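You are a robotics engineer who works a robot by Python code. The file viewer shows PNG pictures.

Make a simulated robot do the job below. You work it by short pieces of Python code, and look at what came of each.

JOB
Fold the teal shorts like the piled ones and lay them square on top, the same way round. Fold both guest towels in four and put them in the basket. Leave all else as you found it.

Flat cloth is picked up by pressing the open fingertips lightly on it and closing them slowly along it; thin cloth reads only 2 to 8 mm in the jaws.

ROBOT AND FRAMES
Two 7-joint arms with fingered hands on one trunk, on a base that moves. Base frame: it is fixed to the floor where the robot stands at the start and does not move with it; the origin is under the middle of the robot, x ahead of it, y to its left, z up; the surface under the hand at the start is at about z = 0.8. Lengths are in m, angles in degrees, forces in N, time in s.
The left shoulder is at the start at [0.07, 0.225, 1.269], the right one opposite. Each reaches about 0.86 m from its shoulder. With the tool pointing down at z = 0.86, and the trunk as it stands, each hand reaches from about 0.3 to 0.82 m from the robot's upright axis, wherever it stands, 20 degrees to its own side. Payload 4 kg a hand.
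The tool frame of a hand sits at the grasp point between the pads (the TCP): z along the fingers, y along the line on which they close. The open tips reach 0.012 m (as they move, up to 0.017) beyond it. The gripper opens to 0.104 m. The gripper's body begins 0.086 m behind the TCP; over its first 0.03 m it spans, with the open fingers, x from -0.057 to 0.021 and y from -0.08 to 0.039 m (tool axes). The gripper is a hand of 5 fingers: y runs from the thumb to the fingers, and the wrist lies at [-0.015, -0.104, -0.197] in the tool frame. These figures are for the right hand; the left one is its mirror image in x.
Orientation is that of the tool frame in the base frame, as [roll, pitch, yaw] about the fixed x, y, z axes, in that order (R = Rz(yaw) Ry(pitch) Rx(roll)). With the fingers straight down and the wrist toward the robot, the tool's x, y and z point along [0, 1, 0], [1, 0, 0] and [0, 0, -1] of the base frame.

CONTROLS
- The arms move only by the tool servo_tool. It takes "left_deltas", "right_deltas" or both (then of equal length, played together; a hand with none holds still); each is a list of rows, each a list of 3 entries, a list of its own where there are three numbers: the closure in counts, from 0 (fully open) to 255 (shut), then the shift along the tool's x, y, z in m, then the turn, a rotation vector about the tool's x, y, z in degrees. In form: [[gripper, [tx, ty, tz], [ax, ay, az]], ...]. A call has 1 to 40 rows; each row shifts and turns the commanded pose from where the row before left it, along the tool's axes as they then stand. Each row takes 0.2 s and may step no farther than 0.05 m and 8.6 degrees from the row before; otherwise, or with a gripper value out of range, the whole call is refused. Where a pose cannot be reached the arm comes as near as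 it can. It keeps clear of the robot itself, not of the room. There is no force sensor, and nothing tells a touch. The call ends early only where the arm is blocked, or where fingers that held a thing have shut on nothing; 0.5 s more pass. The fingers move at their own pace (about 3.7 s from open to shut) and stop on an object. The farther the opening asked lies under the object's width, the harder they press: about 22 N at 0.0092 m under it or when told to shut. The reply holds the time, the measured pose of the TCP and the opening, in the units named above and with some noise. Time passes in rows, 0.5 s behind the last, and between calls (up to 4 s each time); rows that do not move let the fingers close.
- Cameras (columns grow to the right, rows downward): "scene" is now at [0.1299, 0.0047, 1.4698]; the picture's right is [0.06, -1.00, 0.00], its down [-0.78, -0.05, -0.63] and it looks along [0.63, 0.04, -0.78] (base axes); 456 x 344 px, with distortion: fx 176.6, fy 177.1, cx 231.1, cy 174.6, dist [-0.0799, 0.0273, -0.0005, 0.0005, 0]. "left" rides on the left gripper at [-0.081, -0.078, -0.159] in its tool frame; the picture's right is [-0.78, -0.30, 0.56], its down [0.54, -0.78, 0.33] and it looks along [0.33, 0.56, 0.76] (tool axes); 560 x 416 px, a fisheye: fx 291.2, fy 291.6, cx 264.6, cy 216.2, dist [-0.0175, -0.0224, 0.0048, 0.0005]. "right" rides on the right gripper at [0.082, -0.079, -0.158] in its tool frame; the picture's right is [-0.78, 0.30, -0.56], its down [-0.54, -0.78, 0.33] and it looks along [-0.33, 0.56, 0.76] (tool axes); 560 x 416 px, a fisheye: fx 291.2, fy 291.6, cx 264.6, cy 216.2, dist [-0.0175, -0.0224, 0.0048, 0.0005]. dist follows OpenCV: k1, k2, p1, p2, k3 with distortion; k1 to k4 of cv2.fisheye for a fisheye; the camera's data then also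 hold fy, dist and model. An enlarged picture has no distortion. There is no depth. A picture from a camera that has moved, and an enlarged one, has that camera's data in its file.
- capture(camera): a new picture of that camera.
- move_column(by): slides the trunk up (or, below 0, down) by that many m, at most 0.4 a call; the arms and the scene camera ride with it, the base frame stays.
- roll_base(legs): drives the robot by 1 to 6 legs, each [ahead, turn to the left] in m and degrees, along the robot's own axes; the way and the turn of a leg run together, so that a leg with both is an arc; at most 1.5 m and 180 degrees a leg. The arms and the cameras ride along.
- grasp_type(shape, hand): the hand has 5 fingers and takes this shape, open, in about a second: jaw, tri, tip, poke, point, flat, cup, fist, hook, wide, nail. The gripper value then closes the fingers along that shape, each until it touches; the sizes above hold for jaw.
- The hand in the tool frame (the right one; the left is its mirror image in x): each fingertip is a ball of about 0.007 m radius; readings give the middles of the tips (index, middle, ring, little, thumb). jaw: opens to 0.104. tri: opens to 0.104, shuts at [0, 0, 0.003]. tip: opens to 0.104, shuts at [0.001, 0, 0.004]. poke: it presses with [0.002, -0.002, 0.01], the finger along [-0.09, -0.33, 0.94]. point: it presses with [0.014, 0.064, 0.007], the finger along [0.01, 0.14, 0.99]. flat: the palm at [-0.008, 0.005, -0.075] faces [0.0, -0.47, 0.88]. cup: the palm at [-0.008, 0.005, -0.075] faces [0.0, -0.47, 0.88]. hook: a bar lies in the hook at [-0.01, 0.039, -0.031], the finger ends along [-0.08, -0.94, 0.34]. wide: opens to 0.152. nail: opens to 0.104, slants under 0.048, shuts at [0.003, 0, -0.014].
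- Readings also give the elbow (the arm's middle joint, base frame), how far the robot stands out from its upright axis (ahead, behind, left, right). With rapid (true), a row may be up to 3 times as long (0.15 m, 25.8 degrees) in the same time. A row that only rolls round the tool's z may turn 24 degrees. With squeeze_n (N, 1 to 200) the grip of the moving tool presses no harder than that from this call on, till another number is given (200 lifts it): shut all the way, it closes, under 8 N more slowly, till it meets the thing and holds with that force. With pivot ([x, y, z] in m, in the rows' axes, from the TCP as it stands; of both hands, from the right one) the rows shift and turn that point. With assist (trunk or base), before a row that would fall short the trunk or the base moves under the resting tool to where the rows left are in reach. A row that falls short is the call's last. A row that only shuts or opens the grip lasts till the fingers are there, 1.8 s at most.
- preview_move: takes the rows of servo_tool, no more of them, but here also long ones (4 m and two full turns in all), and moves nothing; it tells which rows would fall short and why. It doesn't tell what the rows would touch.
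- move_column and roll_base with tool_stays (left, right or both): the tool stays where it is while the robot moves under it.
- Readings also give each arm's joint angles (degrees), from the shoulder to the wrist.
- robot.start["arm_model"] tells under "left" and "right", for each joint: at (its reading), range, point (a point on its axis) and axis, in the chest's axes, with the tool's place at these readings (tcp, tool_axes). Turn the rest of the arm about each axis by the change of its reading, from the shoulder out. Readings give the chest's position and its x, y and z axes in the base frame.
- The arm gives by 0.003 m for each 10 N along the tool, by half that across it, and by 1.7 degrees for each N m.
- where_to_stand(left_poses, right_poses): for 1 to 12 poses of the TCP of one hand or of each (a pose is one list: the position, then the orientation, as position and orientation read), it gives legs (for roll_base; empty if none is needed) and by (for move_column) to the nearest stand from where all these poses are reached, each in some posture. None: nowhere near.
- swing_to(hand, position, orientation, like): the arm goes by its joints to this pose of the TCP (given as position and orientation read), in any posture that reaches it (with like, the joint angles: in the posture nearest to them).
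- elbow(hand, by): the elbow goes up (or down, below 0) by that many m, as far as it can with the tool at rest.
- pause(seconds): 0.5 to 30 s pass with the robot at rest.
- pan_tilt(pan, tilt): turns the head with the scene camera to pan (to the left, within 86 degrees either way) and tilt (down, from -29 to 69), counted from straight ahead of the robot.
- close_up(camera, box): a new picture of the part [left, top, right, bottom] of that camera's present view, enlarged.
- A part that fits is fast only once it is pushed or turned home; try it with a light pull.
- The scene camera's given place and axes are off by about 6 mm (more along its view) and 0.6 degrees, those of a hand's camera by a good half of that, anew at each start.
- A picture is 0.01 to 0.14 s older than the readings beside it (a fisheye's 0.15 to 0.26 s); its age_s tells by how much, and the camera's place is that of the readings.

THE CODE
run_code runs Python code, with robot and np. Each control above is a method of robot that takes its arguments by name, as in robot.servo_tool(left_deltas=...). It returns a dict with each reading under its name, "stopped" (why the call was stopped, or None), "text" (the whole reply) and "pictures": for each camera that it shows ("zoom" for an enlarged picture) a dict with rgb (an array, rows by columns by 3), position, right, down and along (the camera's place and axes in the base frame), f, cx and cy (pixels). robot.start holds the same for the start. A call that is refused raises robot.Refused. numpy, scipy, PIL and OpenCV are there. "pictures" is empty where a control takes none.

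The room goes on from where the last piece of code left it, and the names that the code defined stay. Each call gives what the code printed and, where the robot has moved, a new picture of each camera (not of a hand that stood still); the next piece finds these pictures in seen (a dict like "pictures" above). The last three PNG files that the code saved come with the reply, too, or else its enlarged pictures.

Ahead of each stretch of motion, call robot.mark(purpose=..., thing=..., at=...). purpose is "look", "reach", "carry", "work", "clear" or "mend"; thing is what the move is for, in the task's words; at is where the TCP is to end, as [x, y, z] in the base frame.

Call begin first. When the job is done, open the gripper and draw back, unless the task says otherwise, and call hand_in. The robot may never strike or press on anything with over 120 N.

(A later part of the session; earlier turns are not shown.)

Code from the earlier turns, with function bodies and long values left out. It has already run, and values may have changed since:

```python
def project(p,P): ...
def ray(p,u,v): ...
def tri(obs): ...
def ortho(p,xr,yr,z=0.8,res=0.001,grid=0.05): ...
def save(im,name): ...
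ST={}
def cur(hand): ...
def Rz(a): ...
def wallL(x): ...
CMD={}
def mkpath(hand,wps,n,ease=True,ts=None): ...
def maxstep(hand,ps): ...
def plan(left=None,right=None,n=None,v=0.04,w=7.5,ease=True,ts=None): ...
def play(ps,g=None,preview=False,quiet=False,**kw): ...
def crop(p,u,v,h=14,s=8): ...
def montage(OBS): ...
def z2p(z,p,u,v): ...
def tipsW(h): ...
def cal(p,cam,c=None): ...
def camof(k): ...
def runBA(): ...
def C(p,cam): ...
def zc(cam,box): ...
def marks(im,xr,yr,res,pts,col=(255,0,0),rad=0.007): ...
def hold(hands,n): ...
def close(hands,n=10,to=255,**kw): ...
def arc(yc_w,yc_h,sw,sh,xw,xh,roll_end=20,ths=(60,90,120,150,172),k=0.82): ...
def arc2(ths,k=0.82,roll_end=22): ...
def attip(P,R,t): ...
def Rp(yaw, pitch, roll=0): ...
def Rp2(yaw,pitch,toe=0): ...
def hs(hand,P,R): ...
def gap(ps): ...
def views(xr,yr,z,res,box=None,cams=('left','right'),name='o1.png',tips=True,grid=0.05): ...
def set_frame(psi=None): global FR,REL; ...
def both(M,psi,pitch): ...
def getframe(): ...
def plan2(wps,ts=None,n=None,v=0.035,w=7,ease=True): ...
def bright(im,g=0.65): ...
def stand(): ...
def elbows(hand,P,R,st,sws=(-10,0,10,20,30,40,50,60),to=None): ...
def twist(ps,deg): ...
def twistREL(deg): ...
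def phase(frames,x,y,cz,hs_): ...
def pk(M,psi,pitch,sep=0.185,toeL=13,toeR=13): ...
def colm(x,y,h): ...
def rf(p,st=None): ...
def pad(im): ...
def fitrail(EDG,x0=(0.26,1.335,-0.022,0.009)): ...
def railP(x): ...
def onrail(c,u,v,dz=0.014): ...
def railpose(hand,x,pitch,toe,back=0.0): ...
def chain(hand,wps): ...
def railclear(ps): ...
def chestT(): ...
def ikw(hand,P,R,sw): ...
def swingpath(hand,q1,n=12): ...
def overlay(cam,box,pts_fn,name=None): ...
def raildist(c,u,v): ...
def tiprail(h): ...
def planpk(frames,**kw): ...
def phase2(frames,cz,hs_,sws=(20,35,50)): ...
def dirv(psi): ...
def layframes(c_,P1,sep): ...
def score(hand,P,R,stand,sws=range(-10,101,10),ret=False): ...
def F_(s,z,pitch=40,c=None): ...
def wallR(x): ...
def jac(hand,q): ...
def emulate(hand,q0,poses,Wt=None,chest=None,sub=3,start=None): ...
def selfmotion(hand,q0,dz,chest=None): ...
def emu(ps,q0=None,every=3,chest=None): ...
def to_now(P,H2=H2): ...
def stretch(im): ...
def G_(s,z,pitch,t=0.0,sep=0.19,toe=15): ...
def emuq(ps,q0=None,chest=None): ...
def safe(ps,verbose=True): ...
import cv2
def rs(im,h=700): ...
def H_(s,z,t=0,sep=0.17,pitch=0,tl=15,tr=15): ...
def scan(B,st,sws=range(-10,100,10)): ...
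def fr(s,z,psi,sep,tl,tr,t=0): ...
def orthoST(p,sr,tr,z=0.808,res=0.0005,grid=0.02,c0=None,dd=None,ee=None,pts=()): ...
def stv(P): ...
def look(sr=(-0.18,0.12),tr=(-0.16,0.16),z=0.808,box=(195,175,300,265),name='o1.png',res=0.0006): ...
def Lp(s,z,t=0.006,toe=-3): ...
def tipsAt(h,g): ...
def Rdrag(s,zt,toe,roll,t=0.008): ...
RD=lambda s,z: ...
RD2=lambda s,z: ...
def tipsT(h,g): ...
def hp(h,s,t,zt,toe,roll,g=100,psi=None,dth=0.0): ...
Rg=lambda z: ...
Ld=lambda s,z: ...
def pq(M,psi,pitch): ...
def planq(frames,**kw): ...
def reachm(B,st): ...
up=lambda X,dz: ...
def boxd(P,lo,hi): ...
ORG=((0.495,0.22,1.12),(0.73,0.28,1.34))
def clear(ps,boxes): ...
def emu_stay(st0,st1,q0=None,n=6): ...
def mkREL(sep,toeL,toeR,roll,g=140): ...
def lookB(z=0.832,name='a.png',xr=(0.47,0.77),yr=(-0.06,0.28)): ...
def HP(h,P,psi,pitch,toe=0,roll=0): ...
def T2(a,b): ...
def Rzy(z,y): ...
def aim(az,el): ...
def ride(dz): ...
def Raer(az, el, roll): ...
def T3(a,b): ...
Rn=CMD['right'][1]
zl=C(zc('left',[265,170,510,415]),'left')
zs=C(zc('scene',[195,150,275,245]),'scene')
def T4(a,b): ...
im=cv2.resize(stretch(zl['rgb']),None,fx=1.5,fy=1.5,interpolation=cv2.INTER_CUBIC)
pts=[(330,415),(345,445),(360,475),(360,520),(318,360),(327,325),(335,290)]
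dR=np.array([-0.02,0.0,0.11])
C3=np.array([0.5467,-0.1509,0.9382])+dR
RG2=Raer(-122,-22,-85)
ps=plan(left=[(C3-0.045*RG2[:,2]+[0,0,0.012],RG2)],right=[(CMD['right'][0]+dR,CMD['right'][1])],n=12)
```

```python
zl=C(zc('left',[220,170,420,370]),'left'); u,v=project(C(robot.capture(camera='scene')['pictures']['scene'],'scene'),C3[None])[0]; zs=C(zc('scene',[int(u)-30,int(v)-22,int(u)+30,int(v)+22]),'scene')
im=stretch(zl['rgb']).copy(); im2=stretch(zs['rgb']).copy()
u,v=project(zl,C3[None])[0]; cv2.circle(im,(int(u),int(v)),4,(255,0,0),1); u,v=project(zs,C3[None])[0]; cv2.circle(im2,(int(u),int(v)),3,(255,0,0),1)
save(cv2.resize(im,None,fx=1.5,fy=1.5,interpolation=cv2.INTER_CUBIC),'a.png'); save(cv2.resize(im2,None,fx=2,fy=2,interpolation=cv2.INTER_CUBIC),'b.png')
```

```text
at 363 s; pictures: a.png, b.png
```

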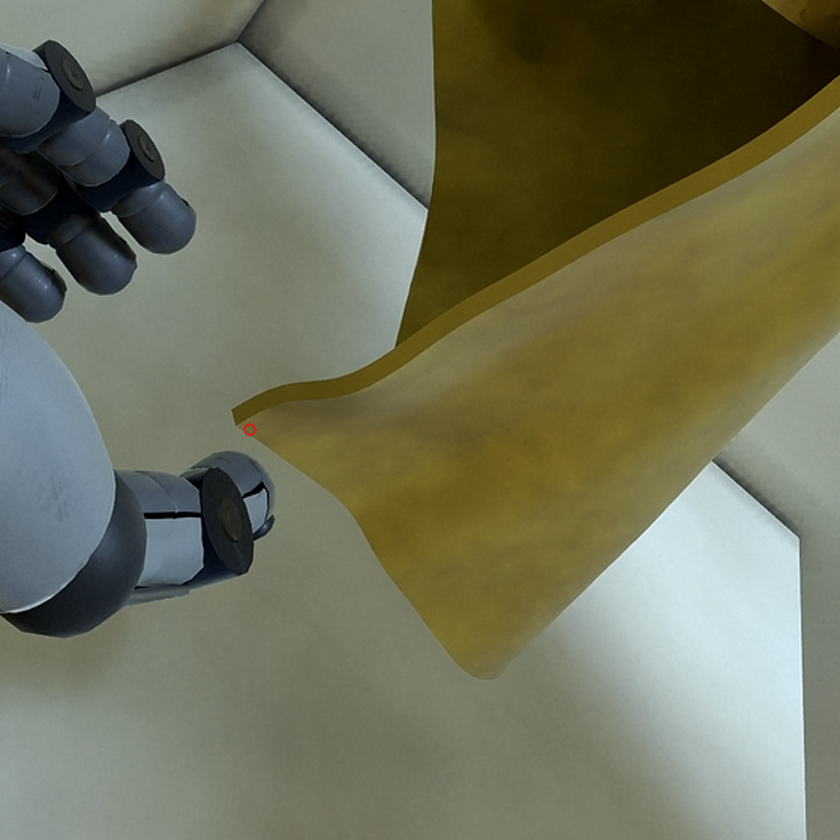

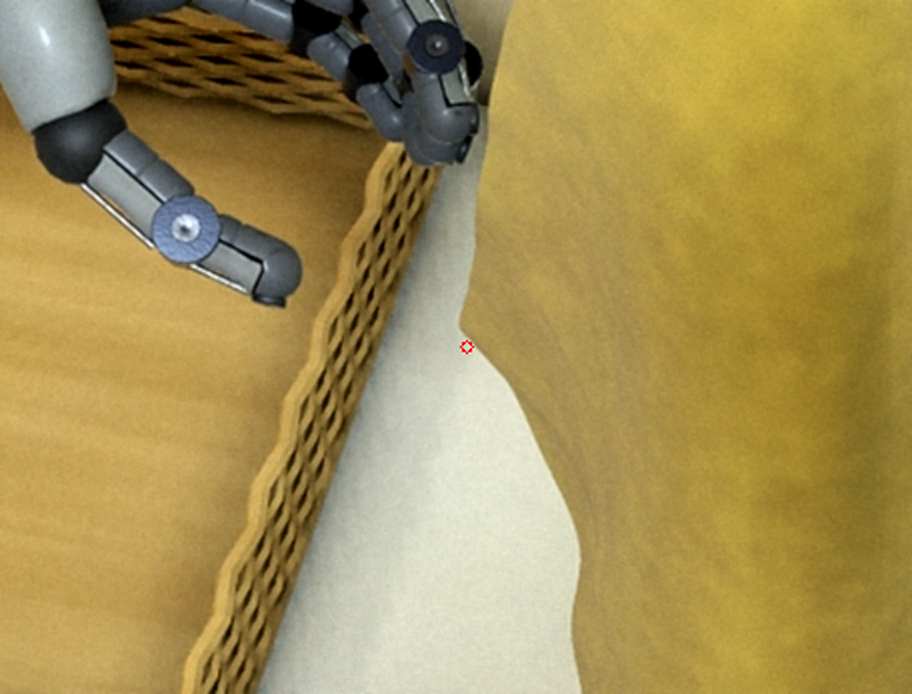

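```python
X,r,_=T4((234,418),(460,327)); X2,r2,_=T4((345,503),(512,388)); print(X,r,X2,r2)
hd=(X2-X)/np.linalg.norm(X2-X); PG2=X+0.017*hd+np.array([0.0,-0.002,0.018]); print(hd,PG2)
ps=plan(left=[(PG2-0.002*RG2[:,2],RG2)],n=6)
if safe(ps) and np.linalg.norm(PG2-C3)<0.04:
    play(ps,quiet=True); close(['left'],n=9)
    zl=C(zc('left',[200,170,400,370]),'left'); zs=C(zc('scene',[185,155,245,199]),'scene')
    save(cv2.resize(stretch(zl['rgb']),None,fx=1.5,fy=1.5,interpolation=cv2.INTER_CUBIC),'a.png'); save(cv2.resize(stretch(zs['rgb']),None,fx=2,fy=2,interpolation=cv2.INTER_CUBIC),'b.png')
```

```text
[ 0.5311 -0.1483  1.0498] [0.0001 0.0001] [ 0.5066 -0.1617  1.0498] [0.0093 0.0093]
[-0.87734758 -0.47985541  0.        ] [ 0.51618509 -0.15845754  1.0678    ]
left elbow clearance to centre 0.239 end [0.302 0.115 1.322] [  73.   18. -124.   57.   12.   62.  123.]
left [ 0.519  -0.1591  1.0709] [166.6, 67.4, 44.1] w 0.0055 g 255 err mm [ 1.8 -2.2  2.4] q [73.3, 18.6, -122.9, 57.8, 12.2, 61.6, 123.5] elb [0.301, 0.116, 1.322]
right [ 0.4995 -0.2247  1.4002] [116.5, -32.1, -134.7] w 0.0041 g 255 err mm [-0.5  0.3  0.2] q [75.3, 52.9, -76.0, 97.5, -0.2, 63.5, 121.7] elb [0.521, -0.649, 1.373]
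base [0.0784, -0.3213, 22.7] chest [0.0799, -0.3178, 1.4233] t 368.4
at 369 s; pictures: scene, left, a.png, b.png
```

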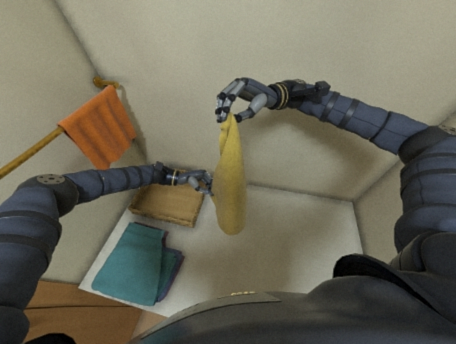

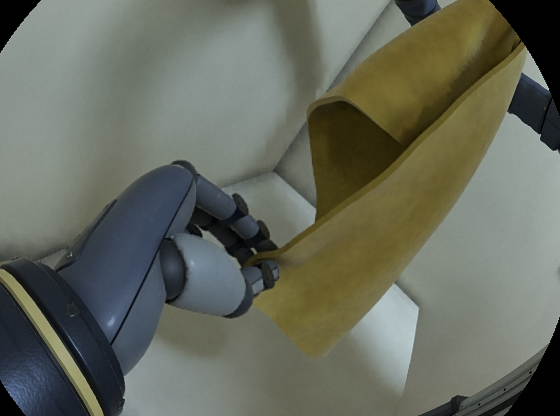

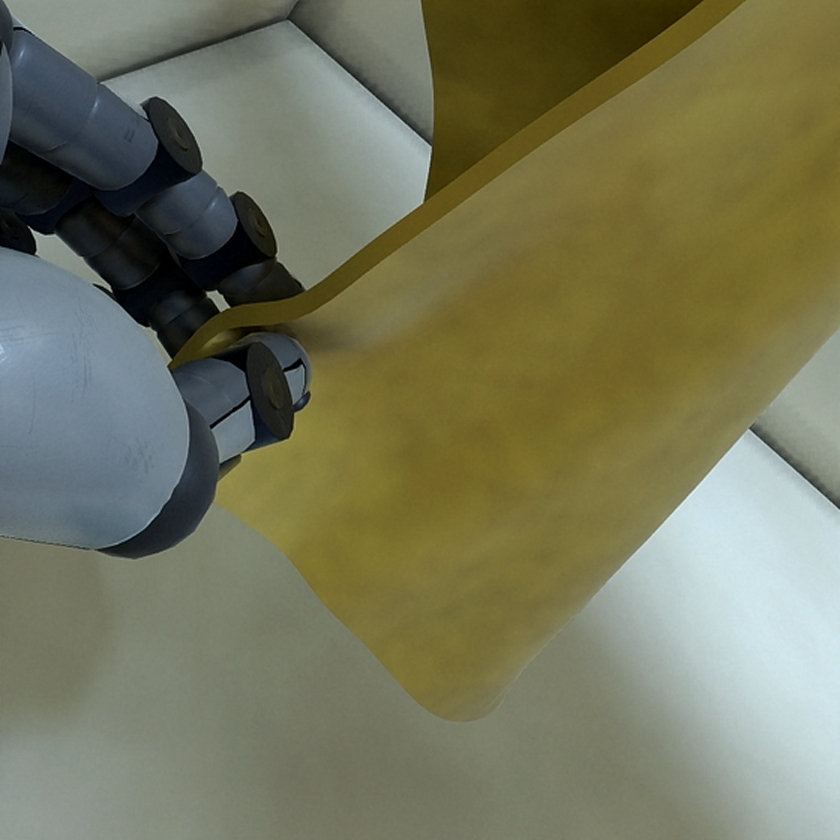

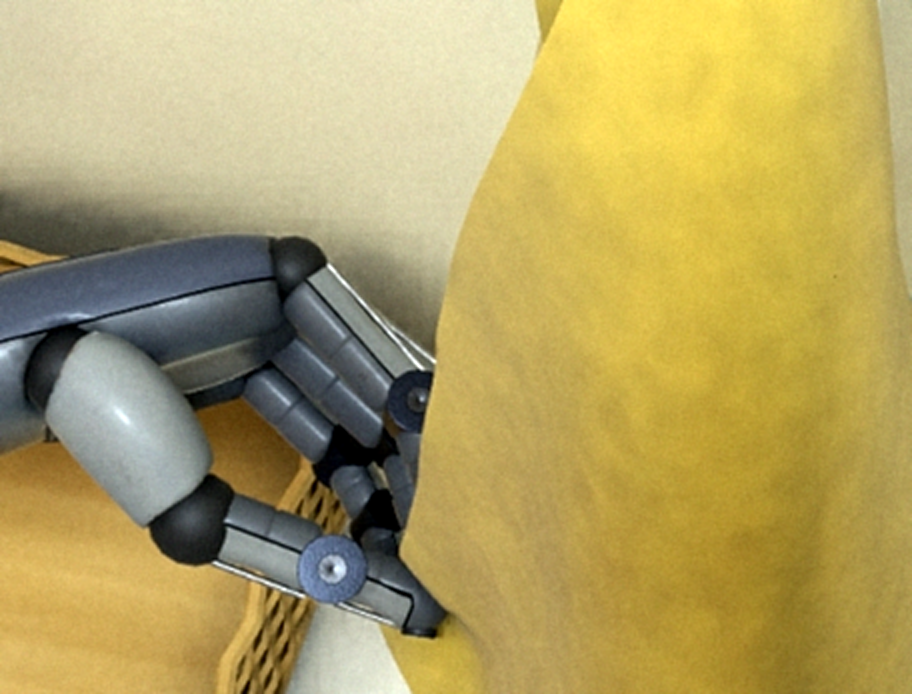

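```python
LAM=10.0; CS=np.array([0.50,-0.325,0]); dl=dirv(LAM); el_=np.array([np.sin(np.radians(LAM)),-np.cos(np.radians(LAM)),0])
def K_(s,z,pitch,sep=0.345,tl=8,tr=4): return (CS+s*dl+[0,0,z],LAM,pitch,sep,tl,tr)
B=pk(*K_(0.03,1.10,30)); print(B['left'][0],B['right'][0])
midR=(np.array([0.56,-0.33,1.29]),Raer(62,-30,25)); midL=(np.array([0.52,-0.15,1.075]),Raer(-60,-40,-45))
ps=plan(left=[midL,B['left']],right=[midR,B['right']],ts=[0.52,1]); print(len(ps['left']),np.round([np.linalg.norm(a[0]-b[0]) for a,b in zip(ps['left'],ps['right'])],3),gap(ps).min())
for dzr in (0,-0.12,-0.2,-0.26):
    q,E=selfmotion('right',ST['right_joint angles'],dzr) if dzr else (np.array(ST['right_joint angles']),np.array(ST['right_elbow'])); print(dzr,q.round(0),E.round(3)); emu({'right':ps['right']},q0={'right':q})
emu({'left':ps['left']})
```

```text
[ 0.49958992 -0.14991122  1.1       ] [ 0.55949854 -0.48966989  1.1       ]
28 [0.337 0.335 0.332 0.329 0.325 0.321 0.317 0.312 0.307 0.302 0.297 0.292
 0.288 0.285 0.282 0.279 0.278 0.278 0.28  0.284 0.289 0.296 0.304 0.312
 0.321 0.33  0.338 0.345] 0.144
0 [ 75.  53. -76.  98.  -0.  64. 122.] [ 0.521 -0.649  1.373]
right end q [  8.  89. -68. 140. 141.  68. -65.] elbow end [ 0.369 -0.798  1.398] y range -0.8 -0.66 zmin 1.373 limit margin -4.0
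-0.12 [ 47.  38. -31.  97. -33.  71. 149.] [ 0.496 -0.597  1.252]
right end q [-52.  75.  -2. 140. -38. -59. 102.] elbow end [ 0.305 -0.813  1.356] y range -0.816 -0.608 zmin 1.251 limit margin -4.0
-0.2 [ 38.   5.   4.  97. -65.  98. 172.] [ 0.447 -0.444  1.179]
right end q [ -27.  -13.   33.  140. -148.   50.  149.] elbow end [ 0.087 -0.49   1.126] y range -0.526 -0.45 zmin 1.093 limit margin -4.0
-0.26 [ 38.   5.   4.  97. -65.  98. 172.] [ 0.447 -0.444  1.179]
right end q [ -27.  -13.   33.  140. -148.   50.  149.] elbow end [ 0.087 -0.49   1.126] y range -0.526 -0.45 zmin 1.093 limit margin -4.0
left end q [ 21.  25. -65. 125. -24. -69.  54.] elbow end [0.119 0.078 1.141] y range 0.078 0.189 zmin 1.141 limit margin 19.0
at 369 s; pictures: none, as the robot has not moved
```

```python
LAM=0.0; CS=np.array([0.565,-0.31,0]); dl=dirv(LAM)
def K_(s,z,pitch,sep=0.345,tl=8,tr=8): return (CS+s*dl+[0,0,z],LAM,pitch,sep,tl,tr)
B=pk(*K_(0.0,1.075,22))
wR=[(np.array([0.56,-0.235,1.35]),Rz(np.radians(28))@Rn),(np.array([0.61,-0.31,1.24]),Raer(55,-32,22)),B['right']]
wL=[(np.array([0.535,-0.15,1.07]),Raer(-90,-30,-65)),(np.array([0.555,-0.135,1.07]),Raer(-50,-48,-35)),B['left']]
ps=plan(left=wL,right=wR,ts=[0.33,0.64,1]); print(len(ps['left']),np.round([np.linalg.norm(a[0]-b[0]) for a,b in zip(ps['left'],ps['right'])],3),gap(ps).min())
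fold=[K_(0.03,1.035,24),K_(0.075,0.985,28),K_(0.125,0.935,33),K_(0.10,0.905,35),K_(0.05,0.865,35),K_(0.015,0.826,33)]
CMD0=dict(CMD)
for h in ps: CMD[h]=ps[h][-1]
pf=planpk(fold); CMD.update(CMD0)
for dzr in (0,-0.06,-0.12):
    q,E=selfmotion('right',ST['right_joint angles'],dzr) if dzr else (np.array(ST['right_joint angles']),np.array(ST['right_elbow'])); print(dzr,q.round(0),E.round(3)); qq=emu({'right':ps['right']},q0={'right':q}); emu({'right':pf['right']},q0=qq)
qq=emu({'left':ps['left']}); emu({'left':pf['left']},q0=qq)
elbows('right',*B['right'],stand(),sws=(0,20,40,60))
```

```text
26 [0.338 0.336 0.333 0.329 0.325 0.319 0.312 0.305 0.297 0.289 0.28  0.271
 0.263 0.257 0.253 0.25  0.249 0.252 0.258 0.268 0.279 0.293 0.307 0.321
 0.334 0.345] 0.15
0 [ 75.  53. -76.  98.  -0.  64. 122.] [ 0.521 -0.649  1.373]
right end q [-36.  41.   2. 139. -14. -57.  55.] elbow end [ 0.195 -0.747  1.209] y range -0.747 -0.659 zmin 1.181 limit margin 4.0
right end q [-16. -16.  35.  81. -67.  19.  50.] elbow end [ 0.136 -0.454  1.11 ] y range -0.742 -0.454 zmin 1.104 limit margin 7.0
-0.06 [ 59.  48. -52.  97. -16.  65. 135.] [ 0.512 -0.634  1.313]
right end q [-24.  73. -25. 139. -21. -68.  93.] elbow end [ 0.33  -0.797  1.323] y range -0.797 -0.644 zmin 1.248 limit margin 4.0
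right end q [-15.  36. -37.  81. -78. -46. 123.] elbow end [ 0.252 -0.688  1.153] y range -0.794 -0.688 zmin 1.153 limit margin 9.0
-0.12 [ 47.  38. -31.  97. -33.  71. 149.] [ 0.496 -0.597  1.252]
right end q [ 12.  82. -65. 139. -22. -72. 104.] elbow end [ 0.377 -0.788  1.36 ] y range -0.788 -0.607 zmin 1.246 limit margin 4.0
right end q [  4.  46. -71.  81. -62. -64. 131.] elbow end [ 0.34  -0.696  1.182] y range -0.785 -0.696 zmin 1.182 limit margin 9.0
left end q [ 44.  29. -76. 111.   1. -57.  57.] elbow end [0.196 0.129 1.211] y range 0.12 0.182 zmin 1.209 limit margin 24.0
left end q [  17.    7.  -58.   54. -100.  -19.  124.] elbow end [ 0.148 -0.019  1.112] y range -0.034 0.123 zmin 1.112 limit margin 25.0
0 [-27.  -4.  21. 139.   7. -53.  -4.] E [ 0.104 -0.535  1.12 ] 
20 [-32.  14.  13. 139.  -2. -53.  20.] E [ 0.122 -0.633  1.142] 
40 [-35.  32.   5. 139. -10. -55.  44.] E [ 0.165 -0.715  1.182] 
60 [-36.  50.  -3. 139. -17. -59.  66.] E [ 0.228 -0.772  1.237]
at 369 s; pictures: none, as the robot has not moved
```

```python
CS=np.array([0.0,-0.305,0])
B=pk(*K_(0.675,1.085,32))
wR=[(np.array([0.565,-0.235,1.35]),Rz(np.radians(28))@Rn),(np.array([0.635,-0.31,1.24]),Raer(55,-32,22)),B['right']]
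wL=[(np.array([0.555,-0.15,1.07]),Raer(-90,-30,-65)),(np.array([0.615,-0.135,1.075]),Raer(-50,-44,-35)),B['left']]
ps=plan(left=wL,right=wR,ts=[0.33,0.64,1],v=0.035); print(len(ps['left']),max(np.linalg.norm(a[0]-b[0]) for a,b in zip(ps['left'],ps['right'])),gap(ps).min())
fold=[K_(0.645,1.045,30),K_(0.60,1.0,25),K_(0.535,0.925,15),K_(0.58,0.91,12),K_(0.625,0.865,9),K_(0.642,0.826,6)]
CMD0=dict(CMD)
for h in ps: CMD[h]=ps[h][-1]
pf=planpk(fold); CMD.update(CMD0)
qq=emu(ps); emu(pf,q0=qq)
if safe(ps):
    robot.mark(purpose='work',thing='yellow guest towel: spread it between the hands',at=B['left'][0].round(3).tolist())
    play(ps)
    s_=zc('scene',[180,110,340,260]); save(rs(stretch(s_['rgb']),900),'c.png')
```

```text
26 0.345 0.15
left end q [ 45.  18. -69.  89.  -6. -41.  55.] elbow end [0.236 0.083 1.201] y range 0.083 0.168 zmin 1.2 limit margin 24.0
right end q [-18.  40.  -2. 123. -16. -48.  54.] elbow end [ 0.258 -0.718  1.178] y range -0.745 -0.659 zmin 1.178 limit margin 13.0
left end q [ 44.  -1. -84.  37.  20. -19.  43.] elbow end [ 0.278 -0.018  1.186] y range -0.018 0.094 zmin 1.162 limit margin 22.0
right end q [ -6.  33. -19.  84.  -5. -34.  51.] elbow end [ 0.287 -0.664  1.142] y range -0.716 -0.664 zmin 1.142 limit margin 21.0
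left elbow clearance to centre 0.187 end [0.236 0.083 1.2  ] [ 44.  18. -69.  89.  -6. -41.  55.]
right elbow clearance to centre 0.09 end [ 0.255 -0.715  1.175] [-18.  39.  -1. 123. -16. -48.  53.]
left [ 0.6769 -0.1343  1.0871] [147.9, -4.2, 83.8] w 0.0024 g 255 err mm [ 1.9 -1.8  2.1] q [42.8, 16.9, -66.5, 89.4, -6.7, -41.4, 52.7] elb [0.234, 0.076, 1.193]
right [ 0.6747 -0.4774  1.0858] [148.3, 4.5, 96.9] w 0.0026 g 255 err mm [-0.3  0.1  0.8] q [-18.3, 41.1, -2.5, 123.8, -16.3, -48.9, 54.9] elb [0.26, -0.721, 1.18]
base [0.0784, -0.3213, 22.7] chest [0.0799, -0.3179, 1.4227] t 375.6
at 376 s; pictures: scene, right, left, c.png
```

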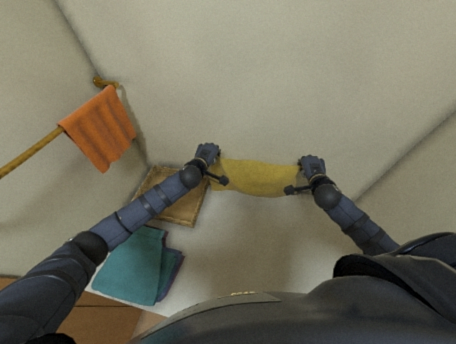

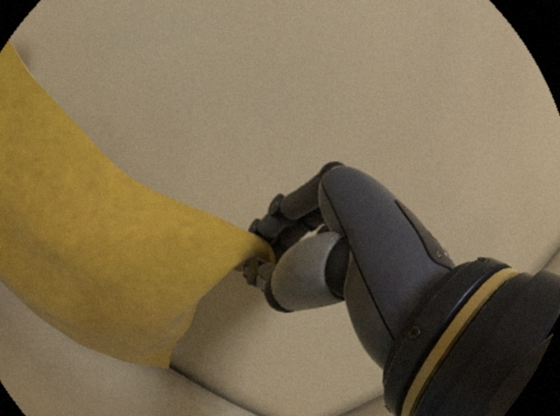

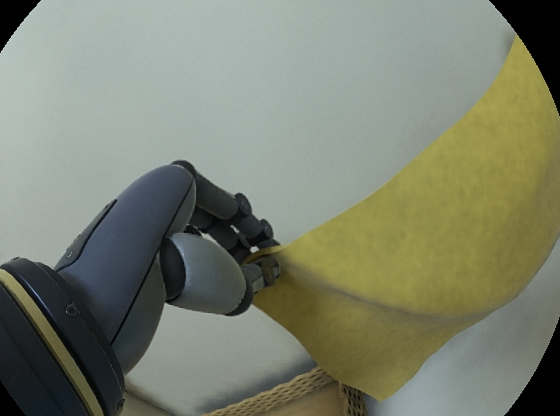

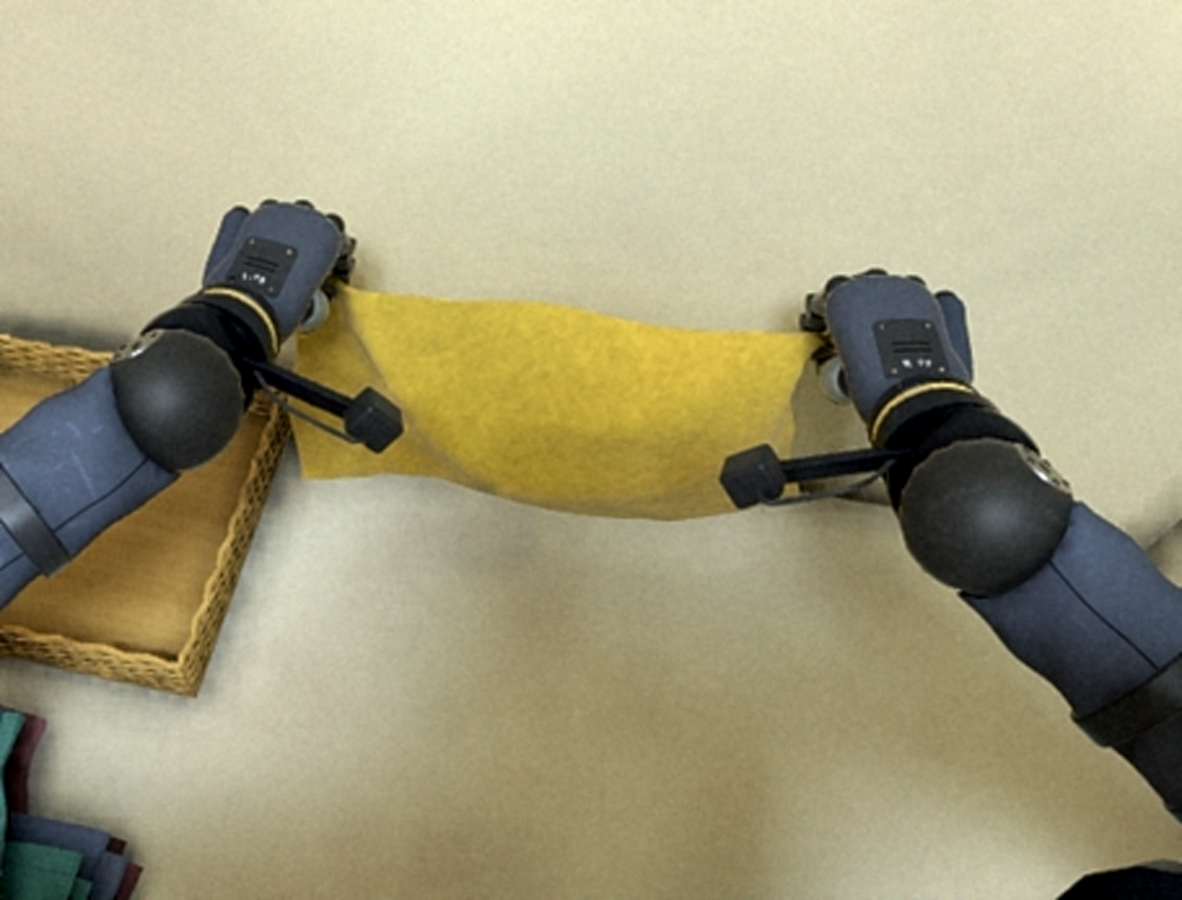

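```python
pl=C(robot.capture(camera='left')['pictures']['left'],'left'); pr=C(robot.capture(camera='right')['pictures']['right'],'right'); zs=C(zc('scene',[195,135,325,215]),'scene')
save(cv2.resize(stretch(zs['rgb']),None,fx=2.5,fy=2.5,interpolation=cv2.INTER_CUBIC),'a.png')
save(np.hstack([cv2.resize(stretch(p['rgb']),None,fx=1.5,fy=1.5,interpolation=cv2.INTER_CUBIC) for p in (pl,pr)]),'b.png')
a=zc('left',[225,225,325,325]); b=zc('right',[200,215,300,315]); save(np.hstack([stretch(a['rgb']),stretch(b['rgb'])]),'c.png')
```

```text
at 378 s; pictures: a.png, b.png, c.png
```

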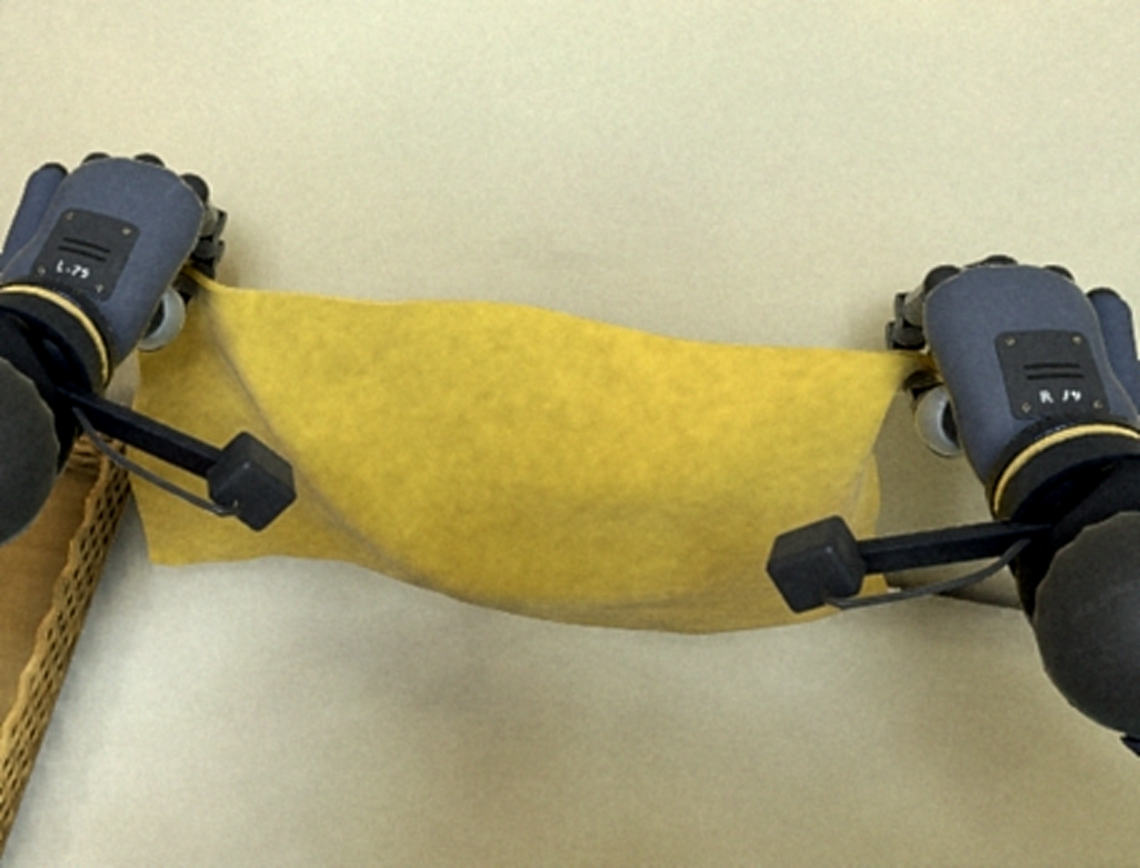

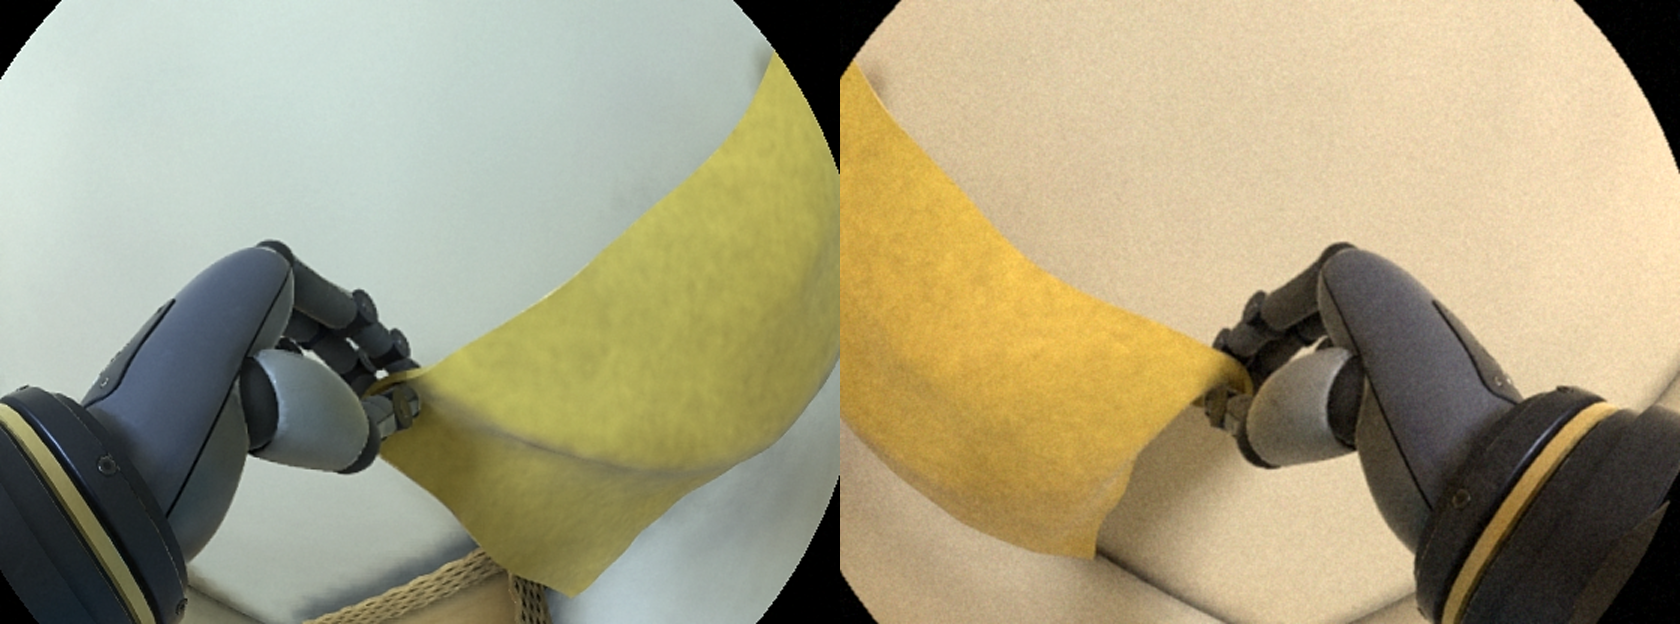

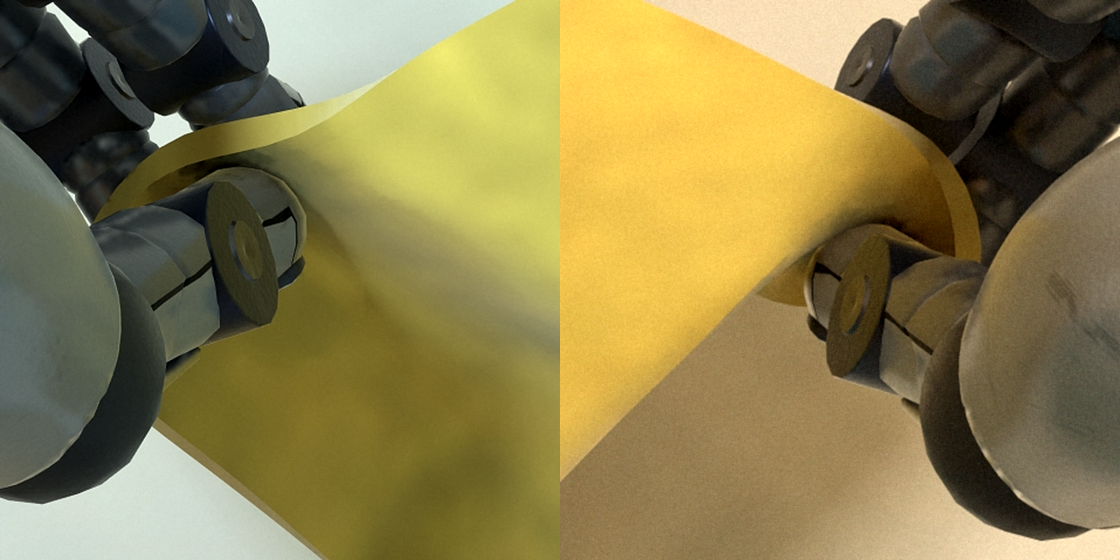

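```python
print(tri([(pl,577/1.5,597/1.5),(zs,150/2.5,563/2.5)])); print(tri([(pr,254/1.5,558/1.5),(zs,890/2.5,590/2.5)]))
def edgepts(pA,curveA,pB,curveB):
    # intersect rays of curve A with the surface of rays of polyline B
    out=[]; B=np.array(curveB,float); tt=np.linspace(0,len(B)-1,200); Bi=np.stack([np.interp(tt,np.arange(len(B)),B[:,k]) for k in (0,1)],1)
    for u,v in curveA:
        best=min(((tri([(pA,u,v),(pB,*b)])) for b in Bi),key=lambda z:z[1].sum()); out.append(np.r_[best[0],best[1][0]].round(3))
    return np.array(out)
top_s=np.array([(225,288),(300,293),(380,303),(450,299),(520,304),(600,322),(680,339),(760,347),(850,350),(900,352)])/2.5
top_l=np.array([(430,368),(480,340),(540,300),(600,252),(660,200),(720,145),(755,100),(775,55)])/1.5
E=edgepts(zs,top_s[:7],pl,top_l); print(E)
top_r=np.array([(380,350),(320,325),(250,298),(190,258),(130,198),(80,140),(20,70)])/1.5
E2=edgepts(zs,top_s[2:9],pr,top_r); print(E2)
```

```text
(array([ 0.66599867, -0.10236538,  0.8491336 ]), array([0.001, 0.001]))
(array([ 0.67196556, -0.51151358,  0.92534478]), array([0.0023, 0.0023]))
[[ 0.676 -0.157  1.089  0.   ]
 [ 0.693 -0.19   1.074  0.   ]
 [ 0.701 -0.229  1.067  0.   ]
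 [ 0.721 -0.262  1.054  0.   ]
 [ 0.731 -0.297  1.047  0.   ]
 [ 0.72  -0.338  1.052  0.   ]
 [ 0.709 -0.377  1.06   0.   ]]
[[ 0.696 -0.23   1.072  0.   ]
 [ 0.719 -0.263  1.056  0.   ]
 [ 0.729 -0.298  1.048  0.   ]
 [ 0.72  -0.338  1.053  0.   ]
 [ 0.708 -0.377  1.06   0.   ]
 [ 0.697 -0.412  1.074  0.   ]
 [ 0.681 -0.447  1.097  0.   ]]
at 378 s; pictures: none, as the robot has not moved
```

```python
SEPy=0.372
def K_(s,z,pitch,sep=None,tl=8,tr=8): return (np.array([s,-0.312,z]),0.0,pitch,sep or SEPy,tl,tr)
ps=planpk([K_(0.672,1.078,28)],n=5)
if safe(ps):
    play(ps)
    pl=C(robot.capture(camera='left')['pictures']['left'],'left'); pr=C(robot.capture(camera='right')['pictures']['right'],'right'); zs=C(zc('scene',[195,135,325,215]),'scene')
    ims=[cv2.resize(stretch(p['rgb']),None,fx=k,fy=k,interpolation=cv2.INTER_CUBIC) for p,k in ((zs,2.5),(pl,1.5),(pr,1.5))]
    for im,p,k in zip(ims,(zs,pl,pr),(2.5,1.5,1.5)):
        for P in ((0.675,-0.51,0.84),(0.675,-0.10,0.84),(0.675,-0.31,0.84)):
            u,v=project(p,np.array([P]))[0]*k; cv2.circle(im,(int(u),int(v)),4,(255,0,0),1)
    save(ims[0],'a.png'); save(np.hstack(ims[1:]),'b.png')
```

```text
left elbow clearance to centre 0.269 end [0.238 0.086 1.204] [ 45.  18. -68.  89.   1. -43.  50.]
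right elbow clearance to centre 0.088 end [ 0.263 -0.74   1.199] [-21.  45.   0. 123.  -9. -49.  55.]
left [ 0.6735 -0.1274  1.0803] [152.0, -3.8, 83.4] w 0.0024 g 255 err mm [ 1.5 -1.4  2.3] q [45.1, 17.8, -67.8, 89.1, 0.1, -43.3, 50.0] elb [0.239, 0.083, 1.202]
right [ 0.6728 -0.4979  1.0794] [152.1, 3.8, 96.9] w 0.0026 g 255 err mm [0.8 0.1 1.4] q [-20.6, 45.2, 0.3, 123.4, -9.3, -49.0, 54.9] elb [0.263, -0.739, 1.198]
base [0.0784, -0.3213, 22.7] chest [0.08, -0.318, 1.4227] t 379.2
at 380 s; pictures: scene, right, left, a.png, b.png
```

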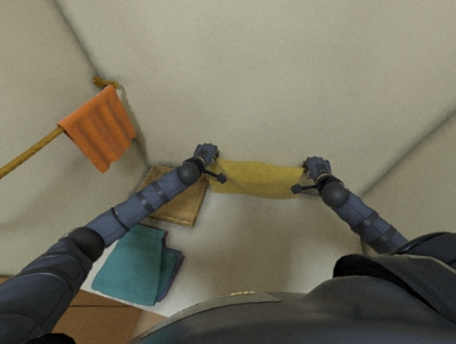

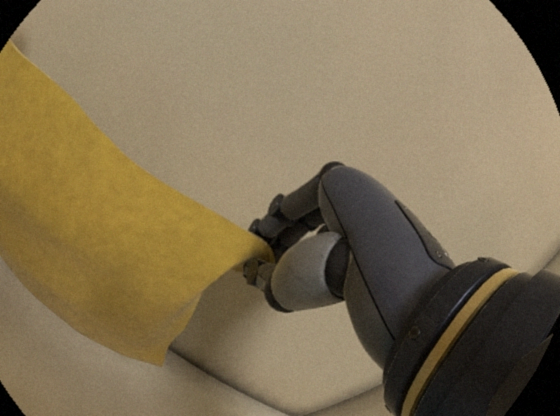

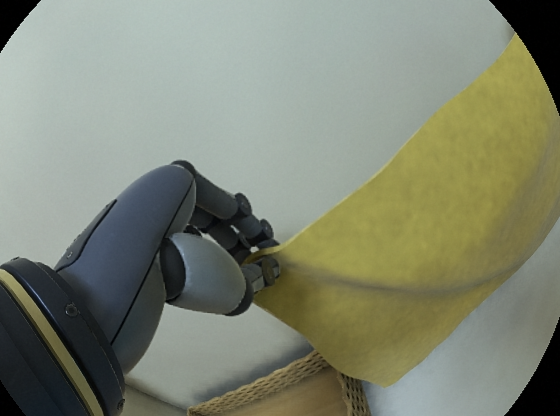

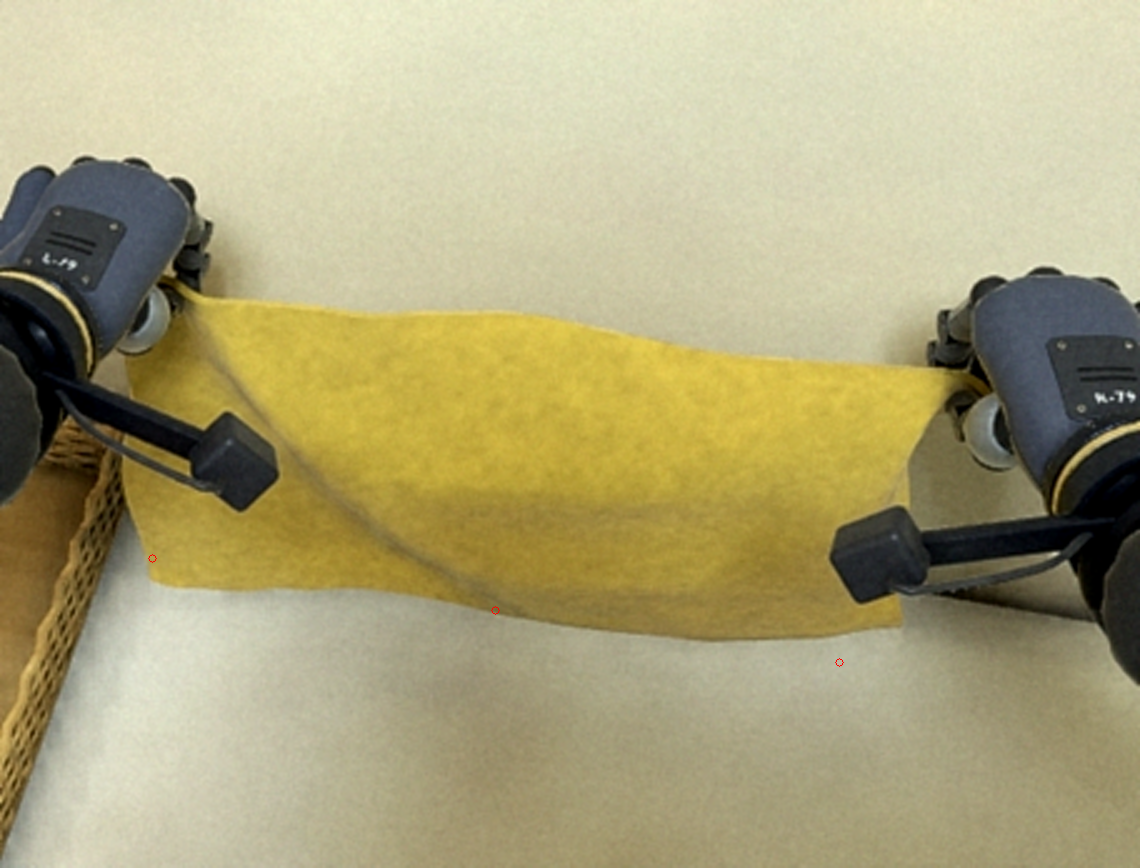

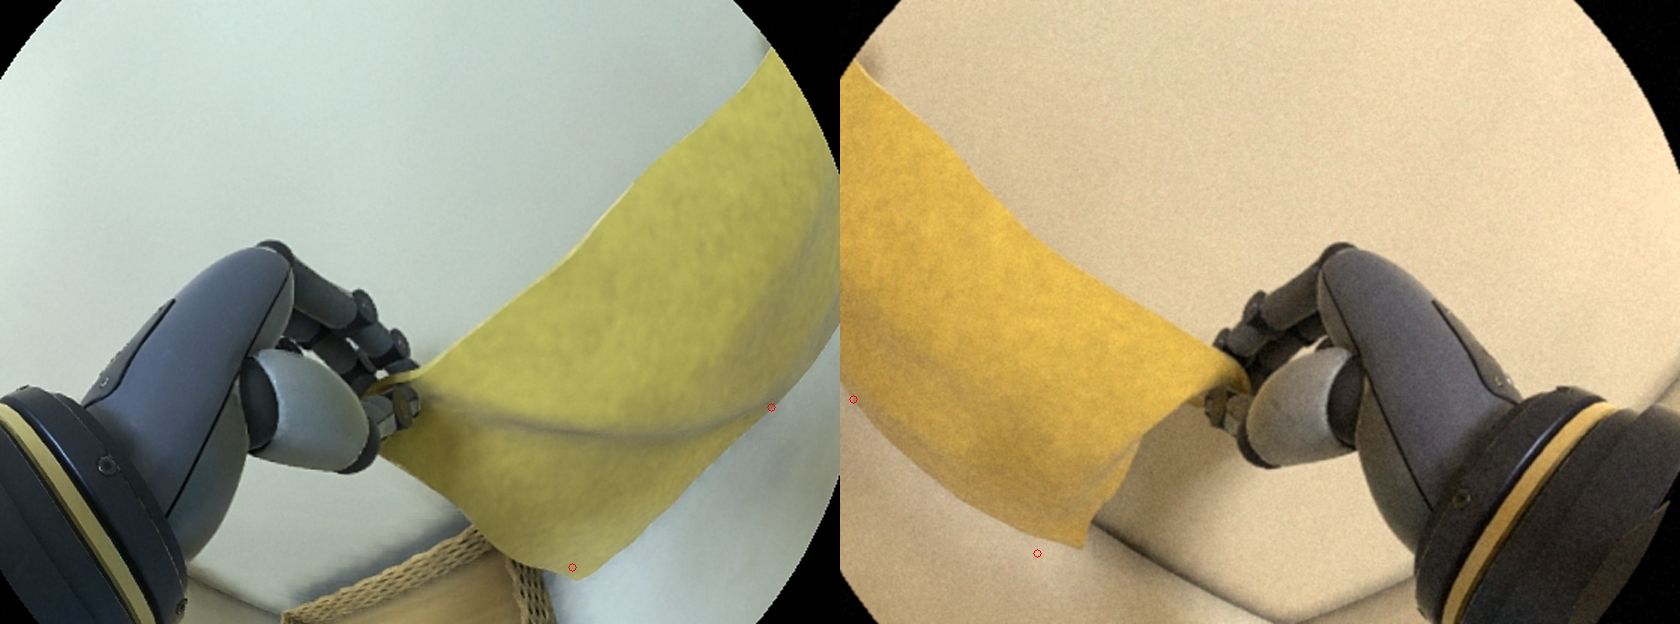

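```python
print(tri([(pl,578/1.5,580/1.5),(zs,152/2.5,582/2.5)])); print(tri([(pr,243/1.5,547/1.5),(zs,902/2.5,626/2.5)]))
top_s=np.array([(205,296),(290,303),(370,315),(450,312),(530,315),(600,330),(680,350),(760,358),(850,364),(930,368)])/2.5
top_l=np.array([(425,370),(490,315),(560,262),(610,210),(660,160),(720,110),(755,70),(772,48)])/1.5
top_r=np.array([(380,352),(320,315),(250,277),(200,240),(150,195),(100,140),(50,97),(20,65)])/1.5
E=np.vstack([[np.r_[cur('left')[0],0]],edgepts(zs,top_s[:5],pl,top_l),edgepts(zs,top_s[5:],pr,top_r),[np.r_[cur('right')[0],0]]]); print(E.round(3),np.linalg.norm(np.diff(E[:,:3],axis=0),axis=1).sum())
bot_s=np.array([(230,588),(330,589),(420,596),(520,615),(620,633),(720,640),(820,636)])/2.5
bot_l=np.array([(578,580),(620,550),(680,495),(740,437),(790,387),(835,325)])/1.5
bot_r=np.array([(243,547),(190,537),(130,510),(70,465),(20,408),(0,375)])/1.5
print(edgepts(zs,bot_s[:4],pl,bot_l),edgepts(zs,bot_s[3:],pr,bot_r))
```

```text
(array([ 0.66044226, -0.10178514,  0.8390294 ]), array([0.0017, 0.0017]))
(array([ 0.70140466, -0.54363538,  0.84754575]), array([0.0011, 0.0011]))
[[ 0.674 -0.127  1.08   0.   ]
 [ 0.678 -0.147  1.081  0.   ]
 [ 0.683 -0.188  1.078  0.   ]
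 [ 0.685 -0.226  1.074  0.   ]
 [ 0.698 -0.264  1.069  0.   ]
 [ 0.707 -0.303  1.066  0.   ]
 [ 0.709 -0.338  1.059  0.   ]
 [ 0.694 -0.376  1.068  0.   ]
 [ 0.692 -0.412  1.072  0.   ]
 [ 0.683 -0.45   1.086  0.   ]
 [ 0.68  -0.483  1.094  0.   ]
 [ 0.673 -0.498  1.079  0.   ]] 0.3919066183849858
[[ 0.672 -0.148  0.826  0.   ]
 [ 0.676 -0.21   0.835  0.   ]
 [ 0.675 -0.264  0.844  0.   ]
 [ 0.68  -0.325  0.831  0.   ]] [[ 0.672 -0.324  0.844  0.   ]
 [ 0.661 -0.382  0.858  0.   ]
 [ 0.656 -0.435  0.876  0.   ]
 [ 0.661 -0.487  0.887  0.   ]]
at 380 s; pictures: none, as the robot has not moved
```

```python
SEPy=0.386
def K_(s,z,pitch,sep=None,tl=8,tr=8,y=-0.314): return (np.array([s,y,z]),0.0,pitch,sep or SEPy,tl,tr)
ps=planpk([K_(0.648,1.043,26,0.378),K_(0.615,1.022,23,0.382),K_(0.572,0.975,18),K_(0.525,0.925,12)],n=16)
if safe(ps):
    robot.mark(purpose='work',thing='yellow guest towel: first fold',at=ps['left'][-1][0].round(3).tolist())
    play(ps)
    pics=[C(robot.capture(camera=c)['pictures'][c],c) for c in ('left','right')]+[C(zc('scene',[185,160,325,260]),'scene')]
    save(np.vstack([ortho(dict(p,rgb=stretch(p['rgb'])),(0.48,0.76),(-0.60,-0.04),z=0.806,res=0.0008) for p in pics]),'a.png')
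    save(rs(stretch(pics[2]['rgb']),800),'b.png')
```

```text
left elbow clearance to centre 0.256 end [0.15  0.101 1.164] [ 30.  27. -73.  95.  -1. -44.  52.]
right elbow clearance to centre 0.086 end [ 0.161 -0.728  1.196] [-38.  34.  -4. 118. -19. -40.  59.]
left [ 0.5264 -0.1245  0.9273] [167.8, -1.4, 82.7] w 0.0024 g 255 err mm [ 1.4 -3.5  2.3] q [30.2, 26.8, -73.4, 95.2, -2.1, -44.8, 53.4] elb [0.152, 0.099, 1.164]
right [ 0.5251 -0.5067  0.9263] [168.1, 1.8, 97.9] w 0.0025 g 255 err mm [0.1 0.3 1.3] q [-38.2, 34.6, -4.3, 118.7, -18.6, -40.5, 58.5] elb [0.162, -0.729, 1.196]
base [0.0784, -0.3213, 22.7] chest [0.0795, -0.3178, 1.4227] t 383.5
at 384 s; pictures: scene, right, left, a.png, b.png
```

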